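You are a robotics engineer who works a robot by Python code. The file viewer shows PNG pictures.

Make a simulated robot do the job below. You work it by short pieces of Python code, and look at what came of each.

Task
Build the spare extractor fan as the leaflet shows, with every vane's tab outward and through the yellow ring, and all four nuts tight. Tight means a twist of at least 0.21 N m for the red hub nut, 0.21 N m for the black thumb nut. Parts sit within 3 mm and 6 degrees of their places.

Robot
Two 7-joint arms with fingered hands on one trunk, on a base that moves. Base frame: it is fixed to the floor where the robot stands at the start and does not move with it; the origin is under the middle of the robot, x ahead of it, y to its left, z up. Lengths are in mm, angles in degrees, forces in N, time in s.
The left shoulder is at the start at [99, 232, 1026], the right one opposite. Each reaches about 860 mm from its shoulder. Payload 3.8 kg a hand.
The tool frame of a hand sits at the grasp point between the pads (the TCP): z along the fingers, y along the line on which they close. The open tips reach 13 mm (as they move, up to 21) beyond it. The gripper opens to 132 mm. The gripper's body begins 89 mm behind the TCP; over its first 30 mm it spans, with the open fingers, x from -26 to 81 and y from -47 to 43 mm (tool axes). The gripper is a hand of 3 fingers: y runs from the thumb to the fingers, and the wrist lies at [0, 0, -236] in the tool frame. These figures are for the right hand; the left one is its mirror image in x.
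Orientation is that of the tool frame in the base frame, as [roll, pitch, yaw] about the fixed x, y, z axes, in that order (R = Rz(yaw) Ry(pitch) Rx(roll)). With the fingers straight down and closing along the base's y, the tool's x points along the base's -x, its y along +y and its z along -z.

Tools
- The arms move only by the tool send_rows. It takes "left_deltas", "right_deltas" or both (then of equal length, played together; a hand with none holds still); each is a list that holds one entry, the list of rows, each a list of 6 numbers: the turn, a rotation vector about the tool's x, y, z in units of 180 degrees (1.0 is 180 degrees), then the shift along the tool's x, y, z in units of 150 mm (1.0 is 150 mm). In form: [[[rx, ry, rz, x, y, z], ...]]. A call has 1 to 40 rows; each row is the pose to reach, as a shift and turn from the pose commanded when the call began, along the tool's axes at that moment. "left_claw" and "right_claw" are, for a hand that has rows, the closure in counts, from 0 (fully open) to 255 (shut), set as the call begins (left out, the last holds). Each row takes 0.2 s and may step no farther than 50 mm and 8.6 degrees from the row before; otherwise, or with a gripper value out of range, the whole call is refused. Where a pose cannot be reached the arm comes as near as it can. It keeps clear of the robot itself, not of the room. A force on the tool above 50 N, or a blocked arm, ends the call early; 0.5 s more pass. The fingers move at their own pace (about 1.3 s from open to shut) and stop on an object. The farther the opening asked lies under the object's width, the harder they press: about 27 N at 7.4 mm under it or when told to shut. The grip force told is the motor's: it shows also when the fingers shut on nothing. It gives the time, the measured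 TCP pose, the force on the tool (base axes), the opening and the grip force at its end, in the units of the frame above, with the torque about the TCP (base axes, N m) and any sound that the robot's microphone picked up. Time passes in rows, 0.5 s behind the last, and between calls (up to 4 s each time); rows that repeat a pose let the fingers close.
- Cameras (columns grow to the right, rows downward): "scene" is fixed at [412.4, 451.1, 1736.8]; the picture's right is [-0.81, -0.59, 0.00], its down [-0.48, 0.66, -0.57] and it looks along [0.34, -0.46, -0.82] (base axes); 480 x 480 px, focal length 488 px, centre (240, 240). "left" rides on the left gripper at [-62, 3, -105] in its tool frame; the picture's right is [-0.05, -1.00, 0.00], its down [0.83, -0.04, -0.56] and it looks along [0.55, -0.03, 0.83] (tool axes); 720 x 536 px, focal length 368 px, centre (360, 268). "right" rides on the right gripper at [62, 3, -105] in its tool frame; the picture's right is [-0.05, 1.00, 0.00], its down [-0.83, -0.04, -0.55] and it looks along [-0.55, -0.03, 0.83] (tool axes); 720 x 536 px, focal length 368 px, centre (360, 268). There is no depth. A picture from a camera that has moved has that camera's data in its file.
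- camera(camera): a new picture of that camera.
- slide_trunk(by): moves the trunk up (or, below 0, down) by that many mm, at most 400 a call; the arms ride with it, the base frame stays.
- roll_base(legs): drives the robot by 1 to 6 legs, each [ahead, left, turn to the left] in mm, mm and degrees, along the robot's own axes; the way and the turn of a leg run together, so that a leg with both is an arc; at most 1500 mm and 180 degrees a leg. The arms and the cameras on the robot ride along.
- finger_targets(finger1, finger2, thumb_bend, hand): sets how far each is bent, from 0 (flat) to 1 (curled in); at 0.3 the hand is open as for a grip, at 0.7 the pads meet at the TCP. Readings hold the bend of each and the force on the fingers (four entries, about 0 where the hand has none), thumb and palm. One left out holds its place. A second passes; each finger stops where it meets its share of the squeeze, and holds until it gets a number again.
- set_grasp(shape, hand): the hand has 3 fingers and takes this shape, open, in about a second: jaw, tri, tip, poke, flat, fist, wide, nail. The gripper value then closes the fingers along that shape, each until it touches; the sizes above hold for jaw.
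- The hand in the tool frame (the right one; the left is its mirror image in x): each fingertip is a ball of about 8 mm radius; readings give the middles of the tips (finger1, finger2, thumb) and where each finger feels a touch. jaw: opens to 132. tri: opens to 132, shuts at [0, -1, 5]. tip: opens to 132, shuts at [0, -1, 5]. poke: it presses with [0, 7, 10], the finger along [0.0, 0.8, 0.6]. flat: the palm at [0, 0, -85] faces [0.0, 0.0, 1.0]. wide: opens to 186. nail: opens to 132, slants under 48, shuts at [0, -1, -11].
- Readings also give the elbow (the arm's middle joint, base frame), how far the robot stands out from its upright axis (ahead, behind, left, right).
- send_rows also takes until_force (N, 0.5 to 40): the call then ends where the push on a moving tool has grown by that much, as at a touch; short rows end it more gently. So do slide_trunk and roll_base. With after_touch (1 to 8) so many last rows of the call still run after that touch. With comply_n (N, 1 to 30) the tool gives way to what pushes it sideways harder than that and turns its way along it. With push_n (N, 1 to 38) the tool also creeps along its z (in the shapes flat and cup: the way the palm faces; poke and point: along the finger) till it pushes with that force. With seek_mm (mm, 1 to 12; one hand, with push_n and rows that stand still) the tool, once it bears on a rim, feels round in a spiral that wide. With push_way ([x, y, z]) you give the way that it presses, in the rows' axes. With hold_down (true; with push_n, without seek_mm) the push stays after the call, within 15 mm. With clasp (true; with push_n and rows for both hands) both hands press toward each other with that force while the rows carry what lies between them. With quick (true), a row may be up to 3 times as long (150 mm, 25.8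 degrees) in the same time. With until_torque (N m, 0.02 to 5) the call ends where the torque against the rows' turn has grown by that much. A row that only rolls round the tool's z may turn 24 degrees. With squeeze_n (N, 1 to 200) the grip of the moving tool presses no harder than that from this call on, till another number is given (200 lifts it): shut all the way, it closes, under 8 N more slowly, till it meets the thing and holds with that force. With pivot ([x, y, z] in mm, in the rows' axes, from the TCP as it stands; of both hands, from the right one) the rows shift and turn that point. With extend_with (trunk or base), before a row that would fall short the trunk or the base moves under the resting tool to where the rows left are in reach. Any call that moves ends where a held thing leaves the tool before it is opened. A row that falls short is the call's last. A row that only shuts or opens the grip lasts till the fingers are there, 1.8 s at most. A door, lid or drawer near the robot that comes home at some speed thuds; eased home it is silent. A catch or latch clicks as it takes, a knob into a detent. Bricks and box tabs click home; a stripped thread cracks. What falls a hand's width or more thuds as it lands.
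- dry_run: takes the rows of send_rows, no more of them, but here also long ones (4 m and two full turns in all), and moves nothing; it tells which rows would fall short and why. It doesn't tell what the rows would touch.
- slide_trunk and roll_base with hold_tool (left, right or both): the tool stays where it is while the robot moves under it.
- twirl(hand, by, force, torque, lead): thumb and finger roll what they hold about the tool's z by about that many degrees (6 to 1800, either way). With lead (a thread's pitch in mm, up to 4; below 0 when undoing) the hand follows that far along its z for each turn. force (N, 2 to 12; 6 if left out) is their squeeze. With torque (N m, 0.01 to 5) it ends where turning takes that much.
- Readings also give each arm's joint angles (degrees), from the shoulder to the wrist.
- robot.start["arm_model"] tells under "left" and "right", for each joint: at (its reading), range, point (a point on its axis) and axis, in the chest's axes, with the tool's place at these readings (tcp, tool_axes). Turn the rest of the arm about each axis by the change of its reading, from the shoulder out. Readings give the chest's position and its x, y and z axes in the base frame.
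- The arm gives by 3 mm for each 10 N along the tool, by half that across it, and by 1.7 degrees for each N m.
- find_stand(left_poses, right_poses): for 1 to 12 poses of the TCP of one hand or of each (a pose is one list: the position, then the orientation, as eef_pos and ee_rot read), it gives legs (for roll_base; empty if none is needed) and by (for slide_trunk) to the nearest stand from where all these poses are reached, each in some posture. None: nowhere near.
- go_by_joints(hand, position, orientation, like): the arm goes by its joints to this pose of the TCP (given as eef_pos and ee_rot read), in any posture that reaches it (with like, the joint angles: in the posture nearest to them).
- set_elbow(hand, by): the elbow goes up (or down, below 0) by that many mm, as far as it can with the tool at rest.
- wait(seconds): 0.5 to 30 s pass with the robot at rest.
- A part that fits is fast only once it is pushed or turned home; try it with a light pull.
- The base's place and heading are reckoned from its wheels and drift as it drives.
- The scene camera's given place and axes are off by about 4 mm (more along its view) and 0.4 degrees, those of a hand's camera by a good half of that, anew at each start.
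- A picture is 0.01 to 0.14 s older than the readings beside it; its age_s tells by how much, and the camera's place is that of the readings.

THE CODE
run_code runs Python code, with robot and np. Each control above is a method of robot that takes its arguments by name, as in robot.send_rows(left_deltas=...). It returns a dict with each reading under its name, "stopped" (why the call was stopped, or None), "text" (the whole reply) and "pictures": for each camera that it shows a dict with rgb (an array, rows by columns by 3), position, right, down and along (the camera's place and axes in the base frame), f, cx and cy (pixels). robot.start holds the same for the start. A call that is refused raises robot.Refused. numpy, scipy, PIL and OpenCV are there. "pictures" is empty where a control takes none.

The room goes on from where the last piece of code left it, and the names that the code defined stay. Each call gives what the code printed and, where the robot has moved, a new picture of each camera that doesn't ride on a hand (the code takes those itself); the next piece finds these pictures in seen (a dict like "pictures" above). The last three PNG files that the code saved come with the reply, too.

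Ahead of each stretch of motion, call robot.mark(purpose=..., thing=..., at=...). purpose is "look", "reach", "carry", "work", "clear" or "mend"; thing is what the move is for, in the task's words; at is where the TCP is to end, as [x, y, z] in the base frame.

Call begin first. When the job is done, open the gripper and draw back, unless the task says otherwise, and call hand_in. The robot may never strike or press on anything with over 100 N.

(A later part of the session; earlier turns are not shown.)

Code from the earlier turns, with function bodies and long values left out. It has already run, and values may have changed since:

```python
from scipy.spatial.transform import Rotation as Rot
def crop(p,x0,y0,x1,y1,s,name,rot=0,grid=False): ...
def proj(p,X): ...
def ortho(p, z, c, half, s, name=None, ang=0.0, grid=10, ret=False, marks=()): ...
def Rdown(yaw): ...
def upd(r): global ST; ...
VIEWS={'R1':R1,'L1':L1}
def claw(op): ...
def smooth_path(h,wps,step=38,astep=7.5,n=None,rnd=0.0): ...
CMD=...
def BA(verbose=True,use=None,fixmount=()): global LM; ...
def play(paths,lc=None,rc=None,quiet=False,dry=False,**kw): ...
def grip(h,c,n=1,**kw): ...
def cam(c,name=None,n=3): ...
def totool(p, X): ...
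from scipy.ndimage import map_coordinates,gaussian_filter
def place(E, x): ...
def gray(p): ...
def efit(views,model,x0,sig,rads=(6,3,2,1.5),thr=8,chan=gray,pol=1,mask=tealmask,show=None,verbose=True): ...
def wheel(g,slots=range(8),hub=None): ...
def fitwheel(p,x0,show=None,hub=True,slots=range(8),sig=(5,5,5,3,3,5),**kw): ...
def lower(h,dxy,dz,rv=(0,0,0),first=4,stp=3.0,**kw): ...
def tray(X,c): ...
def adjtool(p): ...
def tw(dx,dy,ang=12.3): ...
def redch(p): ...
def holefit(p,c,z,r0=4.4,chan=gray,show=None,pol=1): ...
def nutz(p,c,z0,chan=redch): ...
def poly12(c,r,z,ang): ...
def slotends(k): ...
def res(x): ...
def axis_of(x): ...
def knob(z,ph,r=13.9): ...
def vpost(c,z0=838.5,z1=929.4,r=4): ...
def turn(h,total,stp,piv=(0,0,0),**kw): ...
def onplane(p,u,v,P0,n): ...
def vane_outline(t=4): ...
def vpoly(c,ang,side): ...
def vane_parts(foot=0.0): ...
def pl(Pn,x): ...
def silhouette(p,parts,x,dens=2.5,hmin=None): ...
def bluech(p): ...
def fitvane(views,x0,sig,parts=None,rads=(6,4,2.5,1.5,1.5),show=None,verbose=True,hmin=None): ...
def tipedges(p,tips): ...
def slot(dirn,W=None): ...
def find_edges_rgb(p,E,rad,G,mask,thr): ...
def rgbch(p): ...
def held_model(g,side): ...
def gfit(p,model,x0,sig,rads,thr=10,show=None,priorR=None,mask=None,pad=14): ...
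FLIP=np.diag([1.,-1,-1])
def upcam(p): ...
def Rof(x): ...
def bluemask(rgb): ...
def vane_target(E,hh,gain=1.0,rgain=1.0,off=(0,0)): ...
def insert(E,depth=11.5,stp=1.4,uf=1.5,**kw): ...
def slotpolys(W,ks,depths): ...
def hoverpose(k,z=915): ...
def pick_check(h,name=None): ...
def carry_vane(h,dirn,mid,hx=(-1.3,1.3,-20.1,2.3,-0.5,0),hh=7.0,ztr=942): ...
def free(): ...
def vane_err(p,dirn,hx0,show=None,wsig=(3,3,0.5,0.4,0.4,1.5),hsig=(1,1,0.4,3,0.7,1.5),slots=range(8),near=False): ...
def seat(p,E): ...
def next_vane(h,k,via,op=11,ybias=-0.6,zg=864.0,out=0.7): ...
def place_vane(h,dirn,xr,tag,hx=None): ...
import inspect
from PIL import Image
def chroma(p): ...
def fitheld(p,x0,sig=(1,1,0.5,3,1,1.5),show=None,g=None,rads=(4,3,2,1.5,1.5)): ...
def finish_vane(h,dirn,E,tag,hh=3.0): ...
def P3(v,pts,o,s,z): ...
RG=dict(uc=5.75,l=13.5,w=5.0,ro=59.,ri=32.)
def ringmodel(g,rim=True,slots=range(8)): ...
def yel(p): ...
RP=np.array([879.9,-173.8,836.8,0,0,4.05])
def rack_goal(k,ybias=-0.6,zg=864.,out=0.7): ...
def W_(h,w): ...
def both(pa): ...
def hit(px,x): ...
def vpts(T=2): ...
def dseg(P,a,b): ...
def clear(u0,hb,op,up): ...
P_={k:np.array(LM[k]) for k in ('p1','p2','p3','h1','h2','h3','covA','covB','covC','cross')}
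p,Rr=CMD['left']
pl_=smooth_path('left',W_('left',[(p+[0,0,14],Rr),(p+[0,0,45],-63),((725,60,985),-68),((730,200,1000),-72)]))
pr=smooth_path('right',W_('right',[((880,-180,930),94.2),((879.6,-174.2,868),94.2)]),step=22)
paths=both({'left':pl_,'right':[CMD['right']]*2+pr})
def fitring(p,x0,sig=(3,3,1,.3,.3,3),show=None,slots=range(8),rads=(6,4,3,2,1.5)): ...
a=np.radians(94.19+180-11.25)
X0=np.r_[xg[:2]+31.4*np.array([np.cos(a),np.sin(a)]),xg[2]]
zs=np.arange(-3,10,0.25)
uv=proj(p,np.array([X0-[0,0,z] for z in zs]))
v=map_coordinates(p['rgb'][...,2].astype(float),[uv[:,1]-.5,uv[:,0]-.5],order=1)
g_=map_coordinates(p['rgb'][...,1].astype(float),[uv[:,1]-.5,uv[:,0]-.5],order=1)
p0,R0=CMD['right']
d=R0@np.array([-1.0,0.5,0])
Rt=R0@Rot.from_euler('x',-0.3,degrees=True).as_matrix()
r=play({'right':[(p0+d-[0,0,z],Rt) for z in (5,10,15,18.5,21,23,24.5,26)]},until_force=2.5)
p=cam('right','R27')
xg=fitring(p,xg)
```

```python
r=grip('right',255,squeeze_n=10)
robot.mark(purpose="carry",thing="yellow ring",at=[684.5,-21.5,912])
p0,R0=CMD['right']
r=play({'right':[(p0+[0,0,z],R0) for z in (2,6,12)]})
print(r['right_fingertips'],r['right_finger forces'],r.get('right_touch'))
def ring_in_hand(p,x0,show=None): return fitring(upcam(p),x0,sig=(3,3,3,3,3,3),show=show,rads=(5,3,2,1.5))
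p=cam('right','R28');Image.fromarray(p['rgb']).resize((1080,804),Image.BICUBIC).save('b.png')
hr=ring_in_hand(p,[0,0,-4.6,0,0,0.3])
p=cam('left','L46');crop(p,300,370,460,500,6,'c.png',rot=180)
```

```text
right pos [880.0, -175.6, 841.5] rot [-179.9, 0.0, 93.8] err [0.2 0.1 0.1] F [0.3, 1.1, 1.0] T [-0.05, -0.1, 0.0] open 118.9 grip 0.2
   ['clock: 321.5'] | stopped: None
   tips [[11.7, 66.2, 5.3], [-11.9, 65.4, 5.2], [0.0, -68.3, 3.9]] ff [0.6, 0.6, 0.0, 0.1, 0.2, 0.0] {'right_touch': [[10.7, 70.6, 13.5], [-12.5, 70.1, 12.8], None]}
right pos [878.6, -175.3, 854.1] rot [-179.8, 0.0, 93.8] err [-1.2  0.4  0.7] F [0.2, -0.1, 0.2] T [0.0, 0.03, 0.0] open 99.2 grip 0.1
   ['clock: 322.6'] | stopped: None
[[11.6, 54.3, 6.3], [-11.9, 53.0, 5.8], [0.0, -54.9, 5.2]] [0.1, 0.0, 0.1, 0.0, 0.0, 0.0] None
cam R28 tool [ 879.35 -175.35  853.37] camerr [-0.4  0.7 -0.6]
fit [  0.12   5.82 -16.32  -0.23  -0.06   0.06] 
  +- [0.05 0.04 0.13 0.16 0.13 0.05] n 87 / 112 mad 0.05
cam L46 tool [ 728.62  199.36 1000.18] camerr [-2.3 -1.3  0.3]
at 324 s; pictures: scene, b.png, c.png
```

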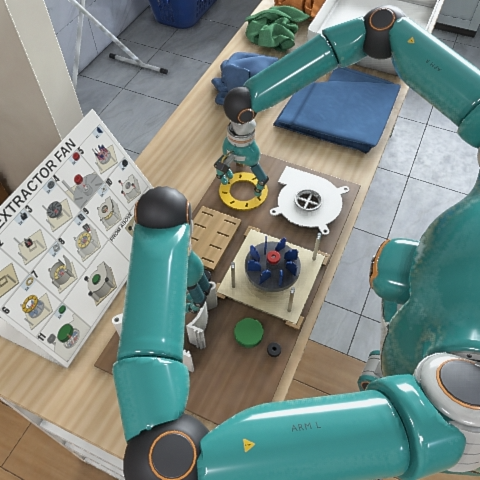

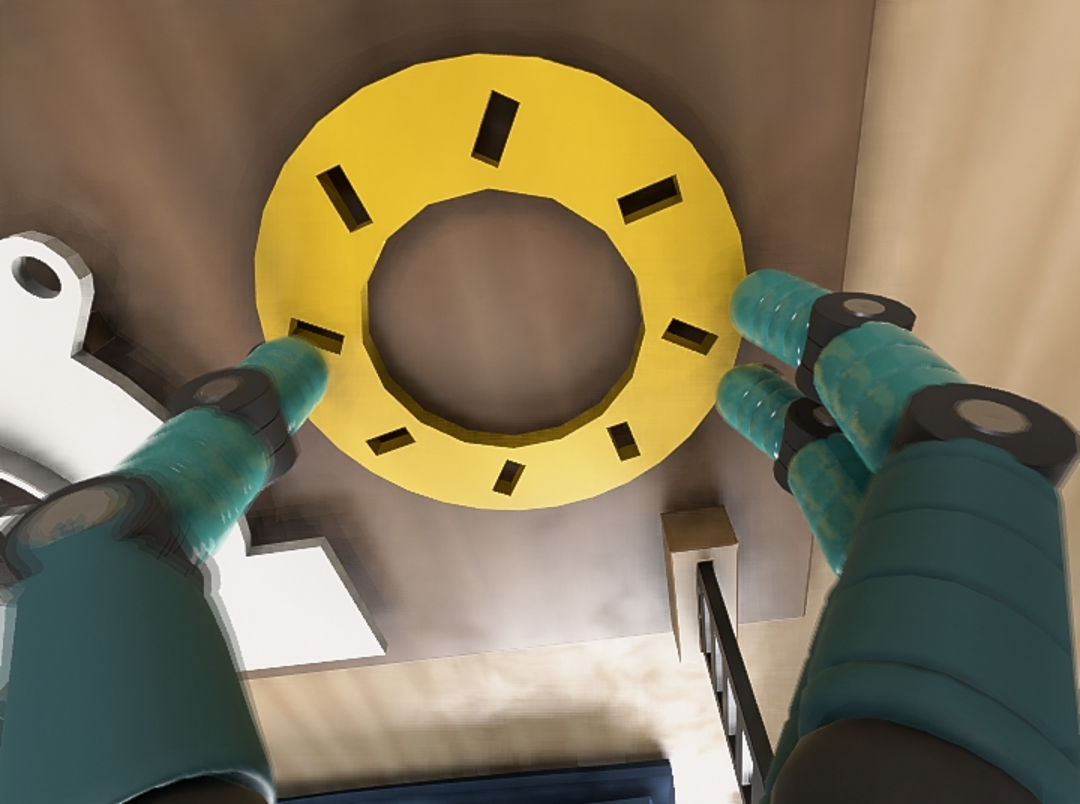

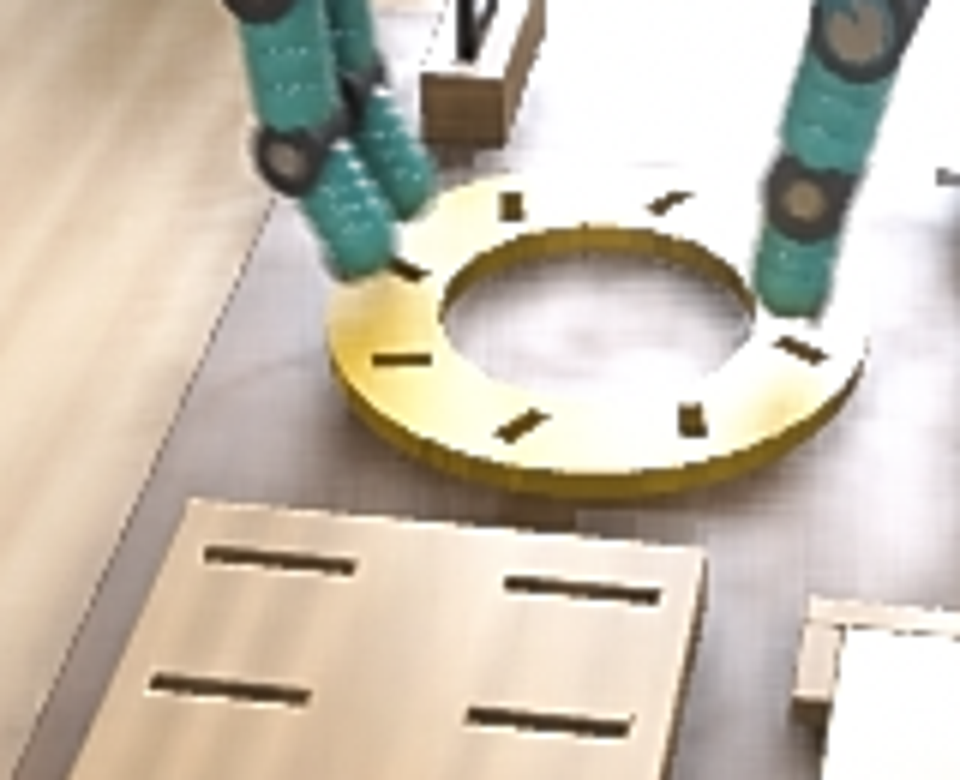

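```python
robot.mark(purpose="mend",thing="yellow ring",at=[874,-175.5,842.5])
p0,R0=CMD['right'];d=R0@FLIP@np.array([hr[0],hr[1],0]);Rt=R0@Rot.from_euler('x',-0.3,degrees=True).as_matrix()
dz=-hr[2]-5.5
r=play({'right':[(p0+d*0.5+[0,0,1],Rt),(p0+d+[0,0,1],Rt),(p0+d,Rt),(p0+d,Rt)]+[(p0+d-[0,0,z],Rt) for z in (4,8,dz)]},rc=0,until_force=3)
print(r['right_fingertips'],r['right_finger forces'],r.get('right_touch'))
p=cam('right','R29');hr=ring_in_hand(p,[0,0,-5.5,0,0,0.1])
def hold(h,c,want,tries=4,**kw):
    r=grip(h,c,**kw)
    for i in range(tries):
        if r[h+'_finger_force']>want: break
        r=upd(robot.wait(seconds=0.5));print('   wait',r[h+'_opening'],r[h+'_finger_force'],r[h+'_fingertips'],r[h+'_finger forces'],r.get(h+'_touch'))
    return r
if r['right_opening']>128 and abs(hr[0])<1.5 and abs(hr[1])<2 and -6.8<hr[2]<-4.4:
    r=hold('right',255,8,squeeze_n=10)
    p=cam('right','R30');hr=ring_in_hand(p,hr)
Image.fromarray(p['rgb']).resize((1080,804),Image.BICUBIC).save('b.png')
```

```text
right pos [873.7, -174.8, 843.7] rot [179.5, 0.1, 93.9] err [-0.5  1.1  1. ] F [0.3, -0.3, 1.1] T [0.01, 0.0, -0.02] open 131.7 grip 0.2
   ['clock: 325.6'] | stopped: None
[[12.5, 73.9, 4.7], [-12.2, 73.4, 5.7], [0.1, -76.7, 3.8]] [0.0, 0.0, 0.0, 0.0, 0.2, 0.1] None
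cam R29 tool [ 874.15 -175.05  843.04] camerr [0.3 1.6 0.2]
fit [-0.55  0.69 -5.83  0.39 -0.19  0.11] 
  +- [0.05 0.03 0.09 0.1  0.1  0.04] n 112 / 112 mad 0.08
right pos [873.6, -175.0, 844.2] rot [179.5, 0.1, 93.9] err [-0.6  0.9  1.5] F [-1.1, -0.2, 1.3] T [0.02, 0.01, 0.01] open 112.0 grip 5.3
   ['clock: 326.9'] | stopped: None
   tips [[12.3, 61.9, 5.8], [-11.6, 62.1, 5.3], [0.6, -66.6, 4.9]] ff [1.5, 1.5, 0.0, 0.0, 3.6, 0.1] {'right_touch': [[11.0, 56.8, 8.9], [-10.9, 55.0, 9.5], [-0.1, -60.5, 8.8]]}
   wait 110.7 5.3 [[12.3, 61.9, 5.8], [-11.6, 62.1, 5.3], [0.3, -66.9, 3.6]] [2.1, 1.8, 0.1, 0.0, 4.2, 0.0] [[10.7, 55.9, 9.7], [-10.4, 56.9, 9.1], [-0.4, -60.8, 8.2]]
   wait 110.6 4.8 [[12.3, 61.9, 5.8], [-11.6, 62.1, 5.3], [0.3, -66.9, 3.6]] [2.0, 1.8, 0.0, 0.1, 4.2, 0.0] [[11.1, 56.9, 9.3], [-11.0, 55.9, 8.8], [-0.3, -60.5, 8.3]]
   wait 110.6 5.1 [[12.3, 61.9, 5.8], [-11.6, 62.1, 5.3], [0.3, -66.9, 3.6]] [2.0, 1.8, 0.0, 0.0, 4.2, 0.1] [[11.6, 55.3, 9.1], [-10.6, 56.0, 8.9], [0.5, -61.1, 8.1]]
   wait 110.6 5.4 [[12.3, 61.9, 5.8], [-11.6, 62.1, 5.3], [0.3, -66.9, 3.6]] [2.0, 1.8, 0.0, 0.0, 4.2, 0.0] [[11.4, 55.7, 9.7], [-11.4, 56.1, 10.1], [0.5, -60.8, 8.3]]
cam R30 tool [ 874.08 -175.19  843.36] camerr [0.2 1.4 0.7]
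fit [-0.43  1.28 -6.3   0.44 -0.18  0.06] 
  +- [0.05 0.03 0.09 0.1  0.1  0.04] n 112 / 112 mad 0.07
at 329 s; pictures: scene, b.png
```

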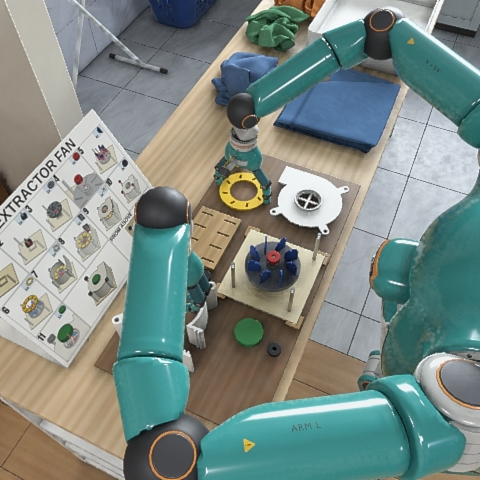

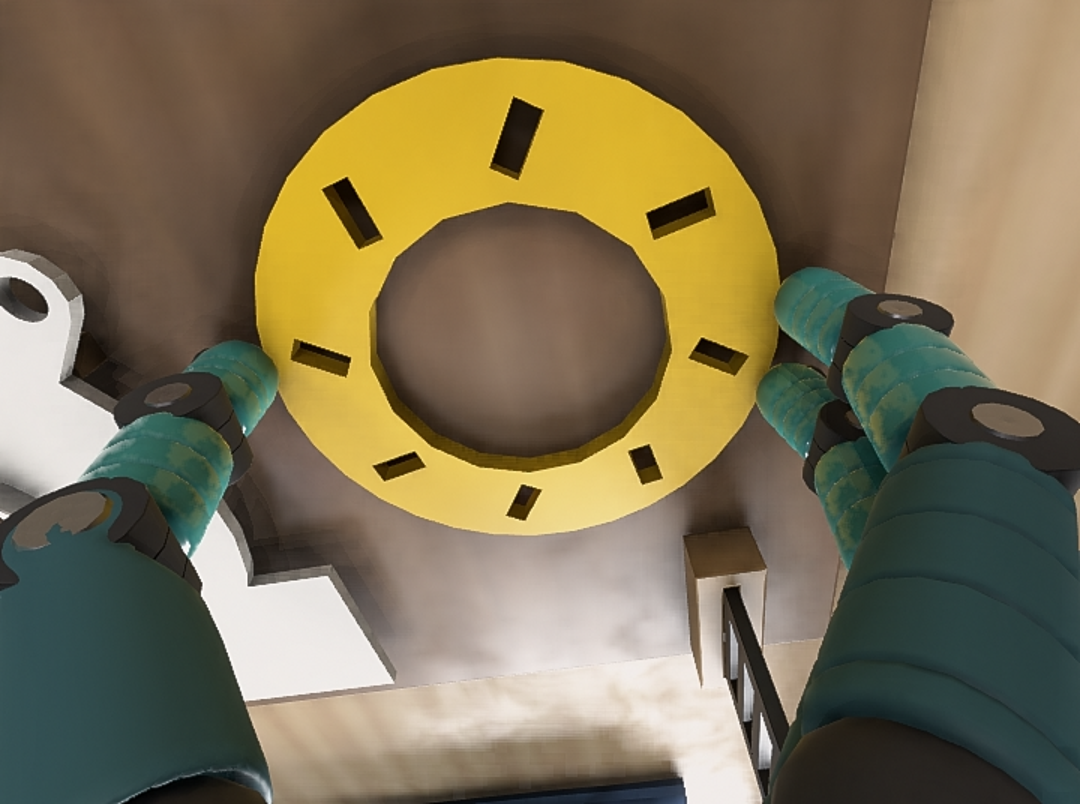

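```python
p0,R0=CMD['right']
r=grip('right',claw(121))
r=play({'right':[(p0-[0,0,1.9],R0)]*2},until_force=3)
print(r['right_fingertips'],r['right_finger forces'],r.get('right_touch'))
r=hold('right',255,4.5,tries=3,squeeze_n=10)
p=cam('right','R31');hr=ring_in_hand(p,hr+[0,0,1.8,0,0,0])
```

```text
right pos [873.7, -175.0, 843.8] rot [179.5, 0.1, 93.9] err [-0.5  0.9  1.1] F [0.5, 0.1, -0.7] T [0.0, 0.01, -0.02] open 120.6 grip 0.0
   ['clock: 330.1'] | stopped: None
   tips [[12.6, 67.5, 5.6], [-11.7, 69.3, 5.2], [-0.1, -70.0, 3.8]] ff [0.0, 0.0, 0.0, 0.1, 0.0, 0.0] {}
right pos [873.2, -175.1, 842.1] rot [179.6, 0.1, 93.9] err [-0.8  0.6  0.9] F [-0.3, -0.3, 1.1] T [-0.01, 0.12, -0.02] open 121.2 grip 0.0
   ['clock: 331.5', "stopped in row 2 (right hand): the force on the tool changed by as much as was asked; the commanded pose now lies on the row's line, as far along as the tool got"] | stopped: stopped in row 2 (right hand): the force on the tool changed by as much as was asked; the commanded pose now lies on the row's line, as far along as the tool got
[[12.6, 67.5, 5.6], [-11.7, 69.3, 5.2], [-0.1, -70.0, 3.8]] [0.0, 0.1, 0.1, 0.0, 1.6, 0.1] [None, None, [0.2, -72.0, 12.2]]
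right pos [872.9, -175.1, 842.4] rot [179.6, 0.1, 93.9] err [-1.1  0.6  1.2] F [-0.4, 0.5, 2.2] T [0.03, 0.07, 0.02] open 111.9 grip 9.2
   ['clock: 332.4'] | stopped: None
   tips [[12.3, 62.7, 6.2], [-12.6, 62.0, 5.3], [-0.2, -67.2, 4.3]] ff [2.0, 2.6, 0.0, 0.0, 5.9, 0.1] {'right_touch': [[10.8, 56.6, 9.2], [-11.0, 56.4, 7.7], [0.0, -61.0, 7.4]]}
cam R31 tool [ 873.61 -175.    841.36] camerr [-0.3  1.4 -0.5]
fit [-0.43  1.2  -4.9   0.32 -0.22  0.05] 
  +- [0.05 0.03 0.09 0.09 0.1  0.04] n 112 / 112 mad 0.08
at 332 s; pictures: scene
```

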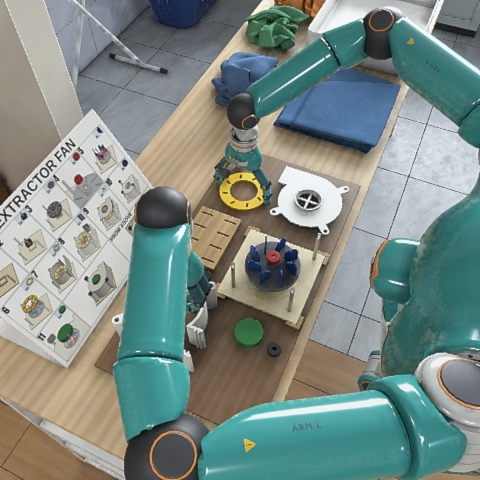

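```python
robot.mark(purpose="carry",thing="yellow ring",at=[684.5,-21.5,912])
p0,R0=CMD['right']
r=play({'right':[(p0+[0,0,z],R0) for z in (1.5,4,8)]})
print(r['right_fingertips'],r['right_finger forces'],r.get('right_touch'))
p=cam('right','R32');hr=ring_in_hand(p,hr)
Image.fromarray(p['rgb']).resize((1080,804),Image.BICUBIC).save('b.png')
p=cam('left','L47');crop(p,300,370,460,500,6,'c.png',rot=180)
```

```text
right pos [874.5, -176.7, 849.2] rot [179.4, 0.1, 93.9] err [ 0.1 -1.1  0.4] F [-0.1, 0.5, 0.4] T [0.01, -0.03, -0.01] open 89.0 grip 7.7
   ['clock: 334.0', 'stopped in row 3 (right hand): the held thing left the tool; the commanded pose is now the measured one'] | stopped: stopped in row 3 (right hand): the held thing left the tool; the commanded pose is now the measured one
[[12.2, 50.2, 6.3], [-12.2, 48.3, 5.8], [0.1, -52.3, 4.7]] [1.3, 0.1, 0.0, 0.1, 0.9, 0.1] [[12.1, 52.7, 15.1], None, [0.4, -54.6, 13.8]]
cam R32 tool [ 874.63 -175.34  848.63] camerr [ 0.6  1.6 -0.8]
fit [  0.79  -2.49 -12.26   0.46  -0.18   0.67] 
  +- [0.05 0.03 0.1  0.12 0.11 0.04] n 101 / 112 mad 0.08
cam L47 tool [ 728.57  199.4  1000.25] camerr [-2.4 -1.2  0.5]
at 334 s; pictures: scene, b.png, c.png
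```

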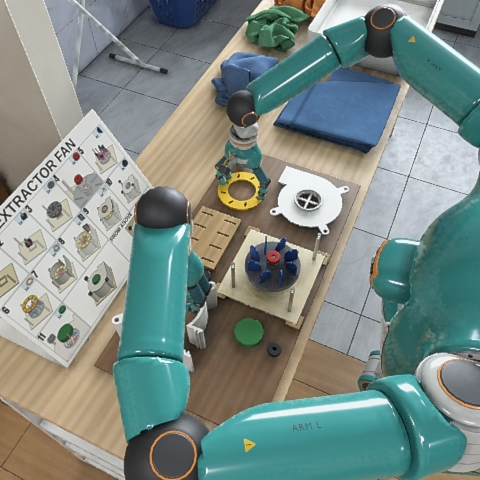

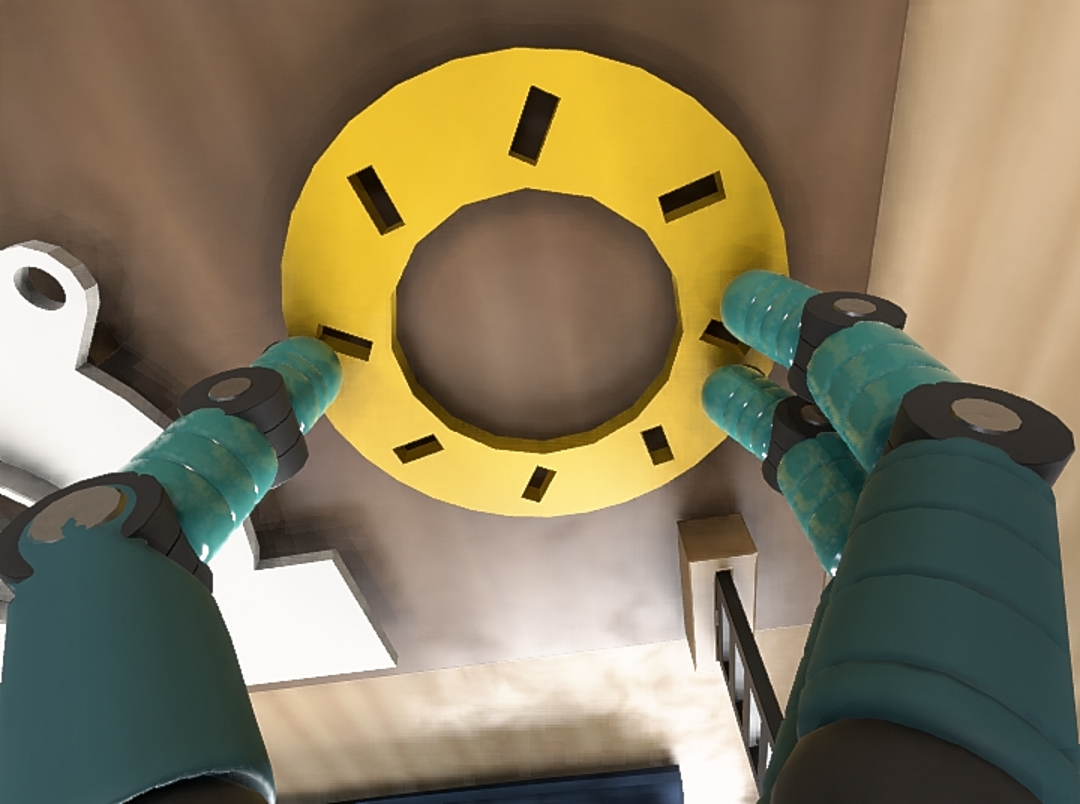

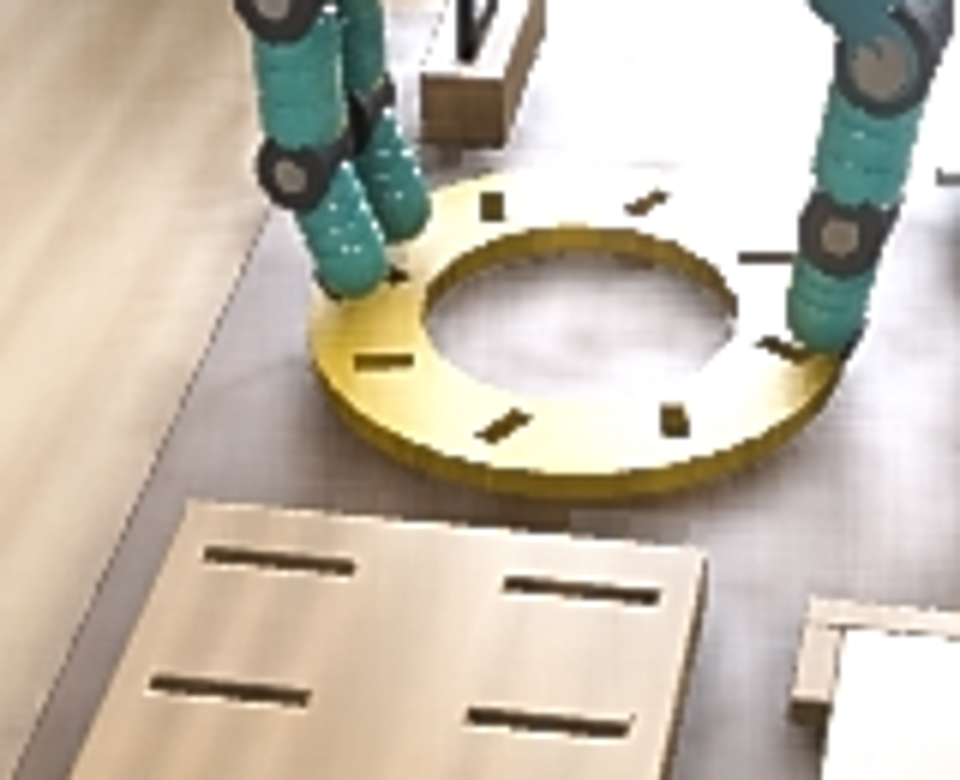

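```python
xg=fitring(VIEWS['R32'],[877.1,-174.3,836.5,0,0,4.5])
yaw=94.3;R1_=Rdown(yaw);g=np.r_[xg[:2],0]+R1_@np.array([0,45.0,0])
robot.mark(purpose="mend",thing="yellow ring",at=[float(g[0]),float(g[1]),835])
p0,R0=CMD['right']
r=play({'right':[(p0+[0,0,5],R0),(p0*0.75+0.25*np.r_[g[:2],880],R1_),(np.r_[(p0[:2]*0.25+g[:2]*0.75),861],R1_),(np.r_[g[:2],861],R1_)]},rc=claw(100))
r=upd(robot.set_grasp(shape='nail',hand='right'));print(r['right_opening'],r['right_fingertips'],r['right_shape'])
r=grip('right',claw(38),squeeze_n=6)
print(r['right_bend'])
p=cam('right','R33');xg=fitring(p,xg);print('ring in tool',totool(p,xg[:3]))
Image.fromarray(p['rgb']).resize((1080,804),Image.BICUBIC).save('b.png')
p=cam('left','L48');crop(p,340,390,480,520,7,'c.png',rot=180)
```

```text
fit [ 877.18 -174.41  836.4     0.06   -0.09    4.52] 
  +- [0.03 0.05 0.1  0.1  0.12 0.04] n 100 / 112 mad 0.08
right pos [922.3, -170.6, 860.9] rot [-179.7, -0.1, 94.4] err [ 0.2  0.4 -0.1] F [-0.1, 0.4, -1.2] T [-0.02, 0.03, 0.02] open 98.9 grip 0.1
   ['clock: 335.2'] | stopped: None
130.1 [[11.9, 74.0, 5.0], [-11.7, 74.4, 5.4], [0.5, -75.0, 4.5]] nail
right pos [922.3, -170.7, 860.9] rot [-180.0, -0.1, 94.3] err [ 0.2  0.3 -0.1] F [-0.5, -0.7, 0.4] T [0.01, 0.03, -0.02] open 38.3 grip 0.0
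   ['clock: 338.6'] | stopped: None
   tips [[11.5, 26.5, -11.3], [-11.8, 26.0, -10.9], [0.7, -28.5, -11.8]] ff [0.0, 0.1, 0.0, 0.0, 0.0, 0.1] {}
[0.63, 0.63, 0.45]
cam R33 tool [ 922.35 -170.72  860.52] camerr [ 0.6  0.6 -1.2]
fit [ 879.06 -173.71  836.76    0.09   -0.11    4.68] 
  +- [0.05 0.06 0.12 0.12 0.1  0.05] n 93 / 112 mad 0.06
ring in tool [  0.26 -43.37  23.8 ]
cam L48 tool [ 728.62  199.36 1000.18] camerr [-2.3 -1.3  0.3]
at 339 s; pictures: scene, b.png, c.png
```

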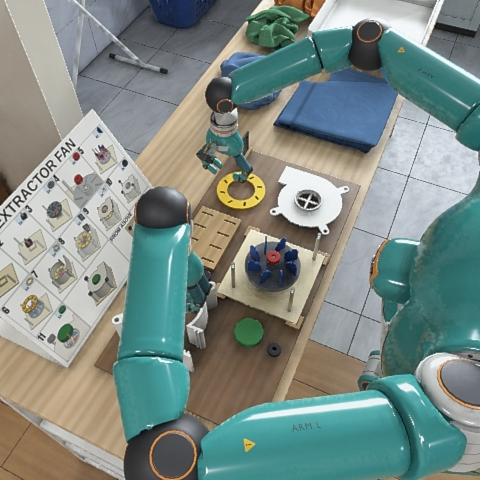

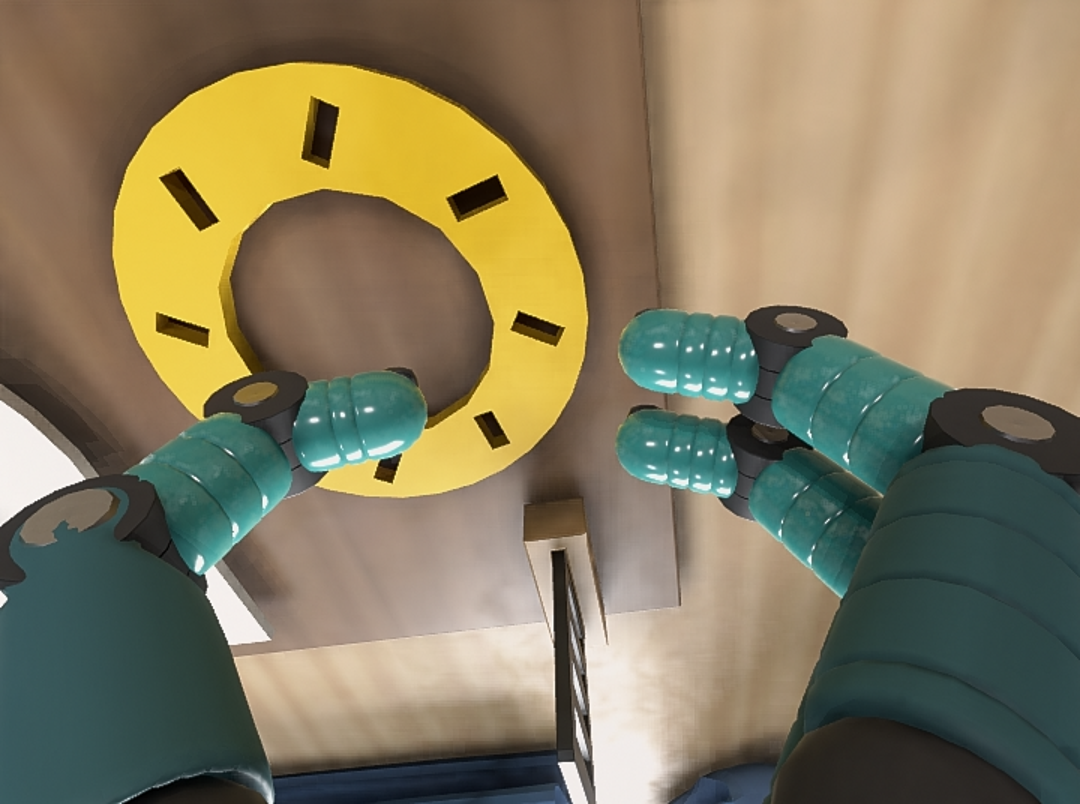

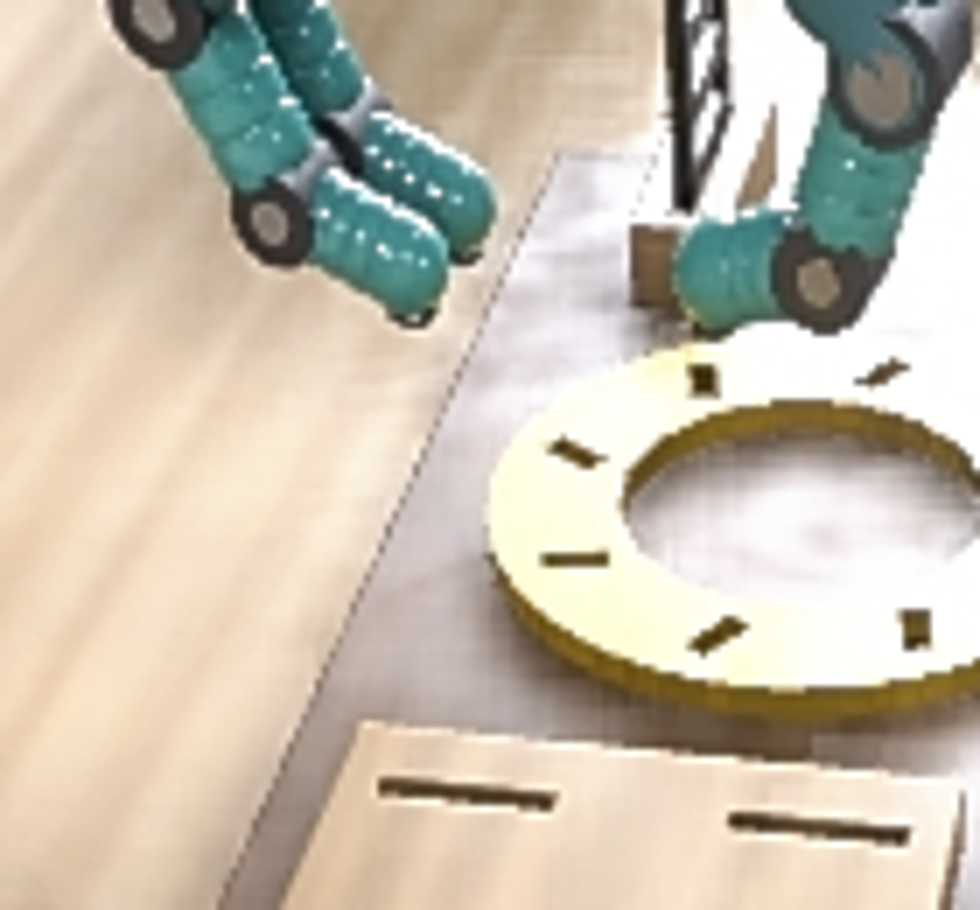

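```python
robot.mark(purpose="reach",thing="yellow ring",at=[924.5,-170.5,828])
p0,R0=CMD['right'];d=R0@np.array([0.2,2.3,0])
r=play({'right':[(p0+d*min(1,z/10)-[0,0,z],R0) for z in (5,10,15,20,25,28.5,31,33,34.5,36)]},until_force=3)
print(r['right_fingertips'],r['right_finger forces'],r.get('right_touch'))
p=cam('right','R34');xg=fitring(p,xg);print('ring in tool',totool(p,xg[:3]))
crop(p,200,130,560,360,3,'b.png')
p=cam('left','L49');crop(p,360,380,480,490,8,'c.png',rot=180)
```

```text
right pos [923.7, -169.0, 825.6] rot [-180.0, -0.1, 94.3] err [-0.3  1.5  0.9] F [0.5, -0.4, 1.7] T [0.01, -0.04, -0.01] open 37.7 grip 0.0
   ['clock: 341.1'] | stopped: None
[[11.5, 26.5, -11.3], [-11.9, 27.6, -10.9], [0.0, -28.0, -11.7]] [0.5, 0.7, 0.1, 0.0, 0.7, 0.0] [[10.7, 22.0, -3.2], [-11.7, 21.6, -2.9], [0.6, -28.5, -2.4]]
cam R34 tool [ 924.24 -169.66  824.94] camerr [0.8 1.1 0.1]
fit [ 879.01 -173.75  836.1     0.12    0.07    4.79] 
  +- [0.04 0.06 0.08 0.08 0.07 0.04] n 98 / 112 mad 0.12
ring in tool [ -0.59 -45.46 -10.95]
cam L49 tool [ 728.56  199.4  1000.12] camerr [-2.4 -1.2  0.2]
at 341 s; pictures: scene, b.png, c.png
```

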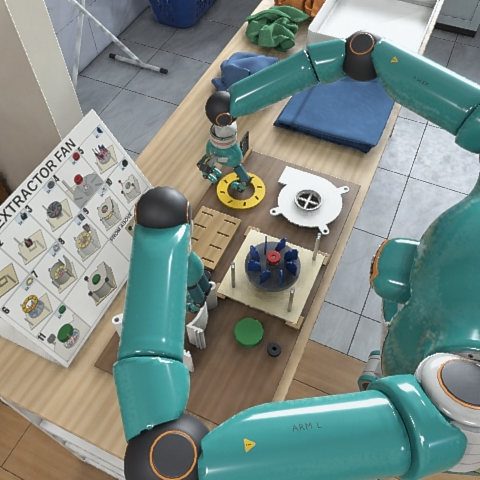

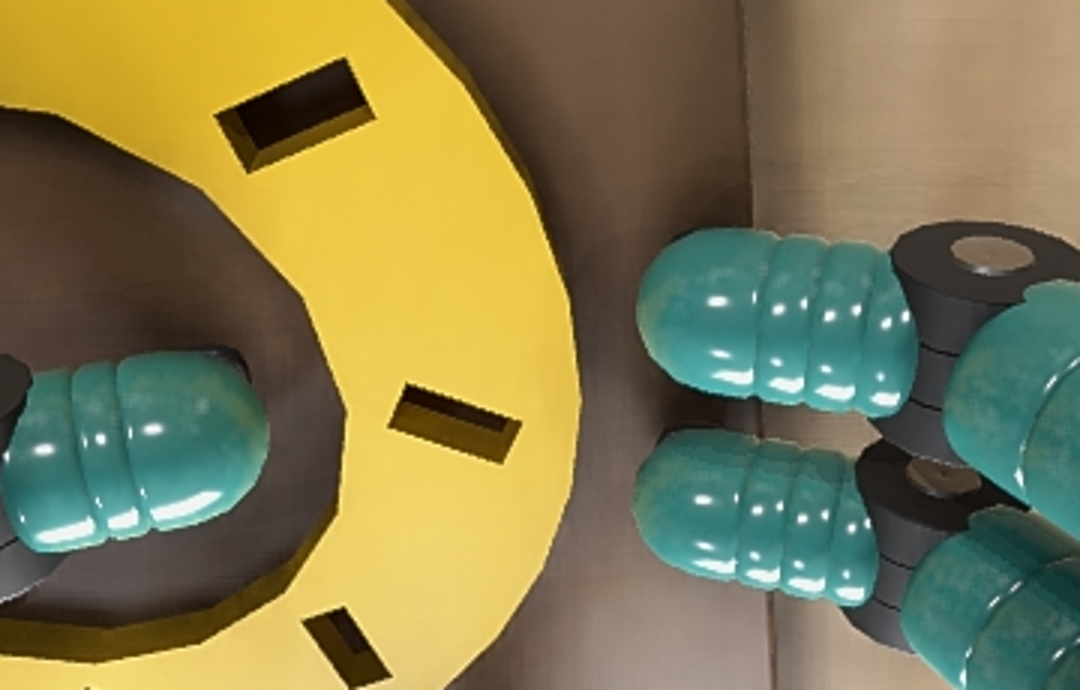

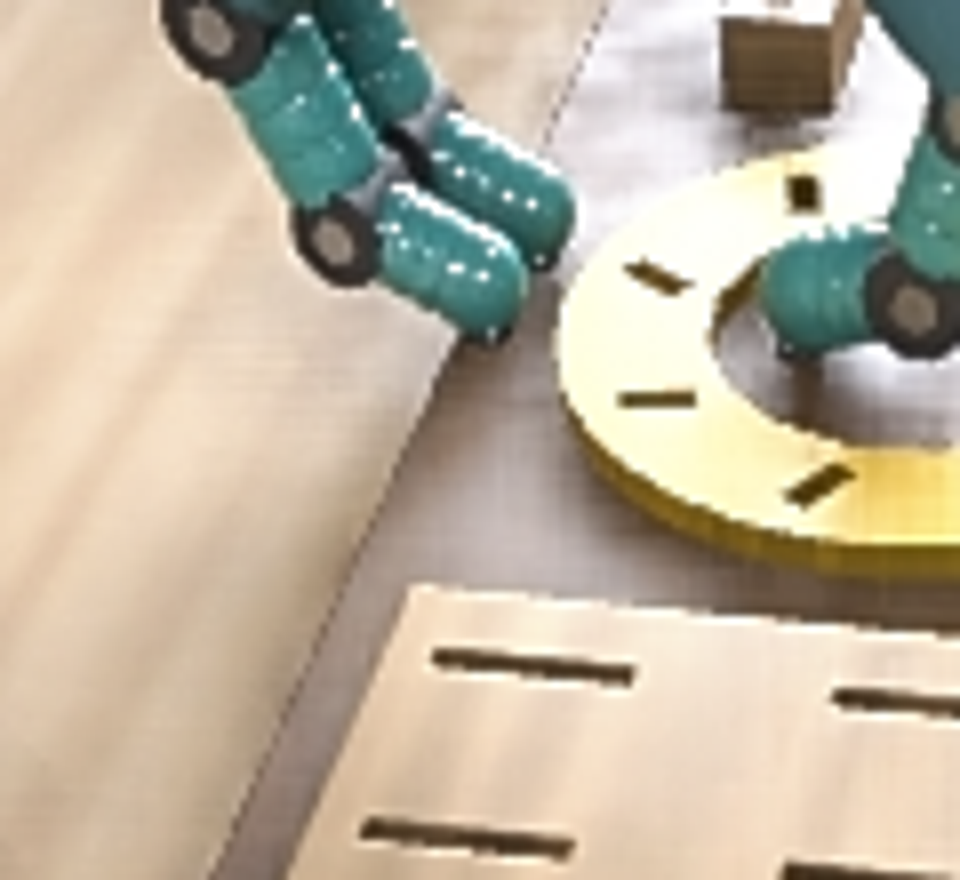

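```python
r=play({'right':[CMD['right']]*6},rc=255,squeeze_n=6,push_n=3)
print(r['right_fingertips'],r['right_finger forces'],r.get('right_touch'),r['right_bend'])
p=cam('right','R35');hr=ring_in_hand(p,[-0.6,45.5,10,0,0,0.5])
crop(p,200,130,560,360,3,'b.png')
p=cam('left','L50');crop(p,360,380,480,490,8,'c.png',rot=180)
```

```text
right pos [923.7, -168.6, 825.4] rot [-180.0, -0.1, 94.4] err [-0.6  1.7  0.2] F [1.5, -0.2, 2.4] T [0.01, 0.04, -0.02] open 18.8 grip 6.0
   ['clock: 342.7'] | stopped: None
[[11.9, 15.6, -11.3], [-12.4, 17.3, -10.8], [0.4, -19.9, -11.4]] [2.9, 2.2, 0.0, 0.0, 4.5, 0.0] [[11.0, 10.8, -8.9], [-10.5, 11.2, -7.9], [1.9, -13.6, -7.1]] [0.71, 0.71, 0.52]
cam R35 tool [ 924.3  -169.34  824.99] camerr [ 0.4  1.3 -0.7]
fit [-0.94 47.47 11.22 -0.15 -0.01  0.48] 
  +- [0.06 0.05 0.08 0.08 0.08 0.04] n 98 / 112 mad 0.11
cam L50 tool [ 728.55  199.33 1000.12] camerr [-2.4 -1.3  0.2]
at 343 s; pictures: scene, b.png, c.png
```

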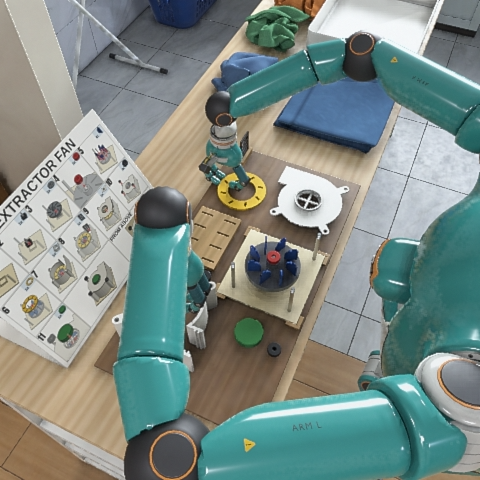

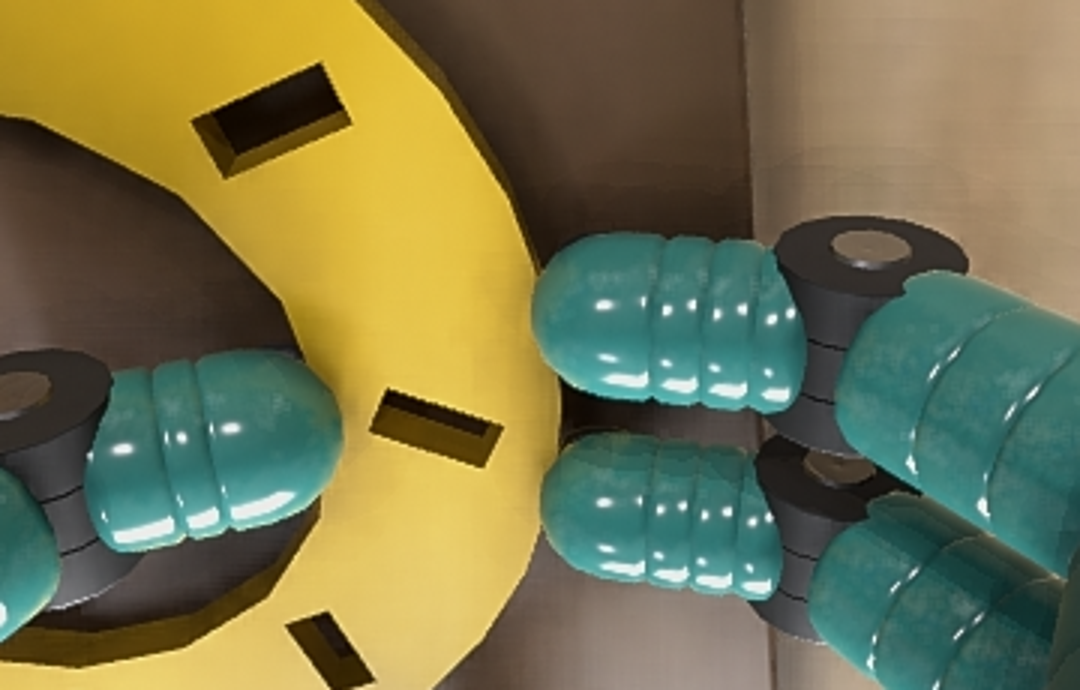

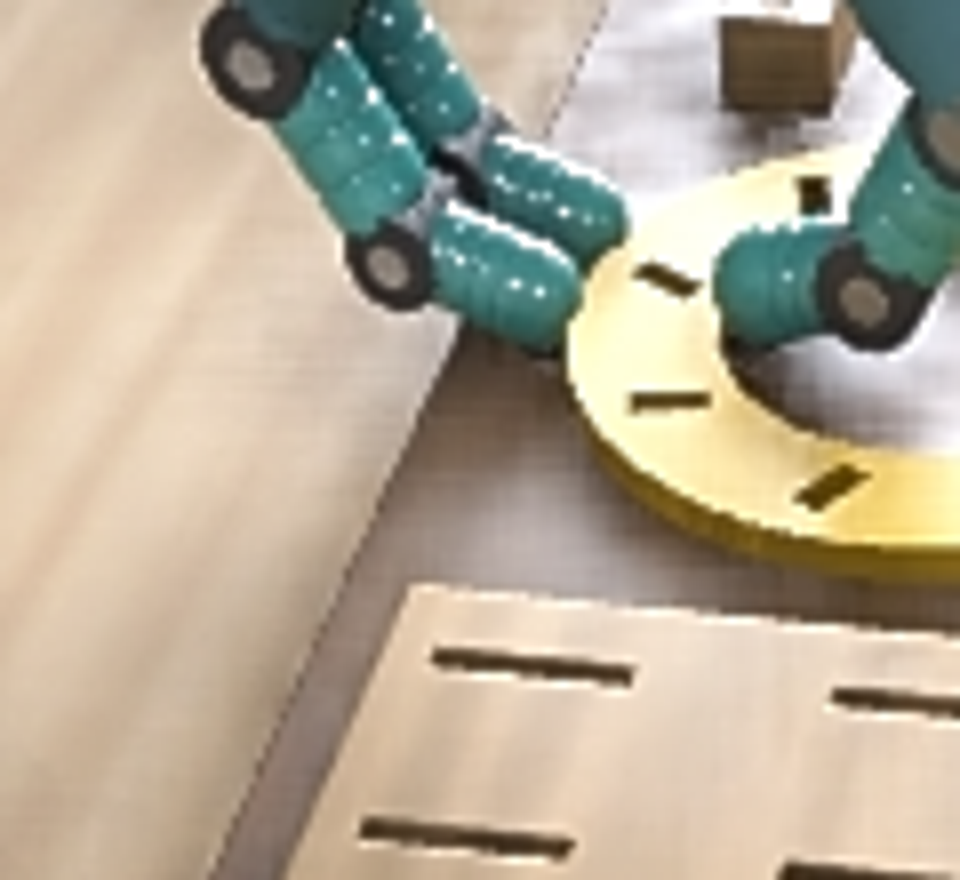

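```python
r=play({'right':[CMD['right']]*2},rc=255,squeeze_n=12,push_n=4)
print(r['right_fingertips'],r['right_finger forces'],r.get('right_touch'),r['right_bend'])
p=cam('right','R36');hr=ring_in_hand(p,hr)
robot.mark(purpose="carry",thing="yellow ring",at=[729,-12,900])
p0,R0=CMD['right']
r=play({'right':[(p0+[0,0,z],R0) for z in (4,10)]})
print(r['right_fingertips'],r['right_finger forces'],r.get('right_touch'),r['right_bend'])
p=cam('right','R37');hr=fitring(upcam(p),hr,sig=(3,3,5,6,6,3),rads=(12,8,5,3,2,1.5),show='a.png')
crop(p,60,20,560,360,2,'b.png')
p=cam('left','L51');crop(p,320,370,480,490,6,'c.png',rot=180)
```

```text
right pos [923.6, -168.6, 825.4] rot [-180.0, -0.1, 94.4] err [-0.4  2.   1.5] F [0.0, -0.5, 3.5] T [0.04, 0.01, 0.04] open 17.8 grip 12.1
   ['clock: 343.3'] | stopped: None
[[11.9, 15.6, -11.3], [-11.7, 15.6, -11.3], [0.4, -19.9, -11.4]] [6.2, 5.6, 0.1, 0.1, 11.8, 0.0] [[9.7, 11.7, -7.1], [-10.0, 10.0, -8.1], [2.5, -13.9, -5.5]] [0.71, 0.71, 0.53]
cam R36 tool [ 924.11 -169.46  824.54] camerr [0.7 1.6 0.6]
fit [-0.9  47.32 11.18 -0.23  0.01  0.47] 
  +- [0.05 0.05 0.08 0.07 0.08 0.04] n 97 / 112 mad 0.11
right pos [924.8, -170.1, 833.3] rot [-180.0, -0.1, 94.4] err [ 0.8  0.5 -0.6] F [-0.2, -0.6, -0.3] T [-0.01, -0.03, 0.0] open 16.6 grip 11.9
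   ['clock: 344.1'] | stopped: None
[[11.9, 15.2, -10.6], [-12.3, 14.5, -11.4], [0.0, -19.9, -10.9]] [5.3, 5.2, 0.1, 0.1, 10.4, 0.0] [[9.7, 9.5, -7.0], [-9.1, 10.7, -7.1], [1.0, -14.0, -4.6]] [0.71, 0.71, 0.53]
cam R37 tool [ 924.29 -169.83  833.45] camerr [ 0.3  1.6 -0.9]
fit [-0.66 48.05  8.21 -2.99 -0.08  0.18] 
  +- [0.06 0.05 0.08 0.07 0.08 0.04] n 97 / 112 mad 0.09
cam L51 tool [ 728.57  199.36 1000.37] camerr [-2.4 -1.3  0.7]
at 344 s; pictures: scene, a.png, b.png, c.png
```

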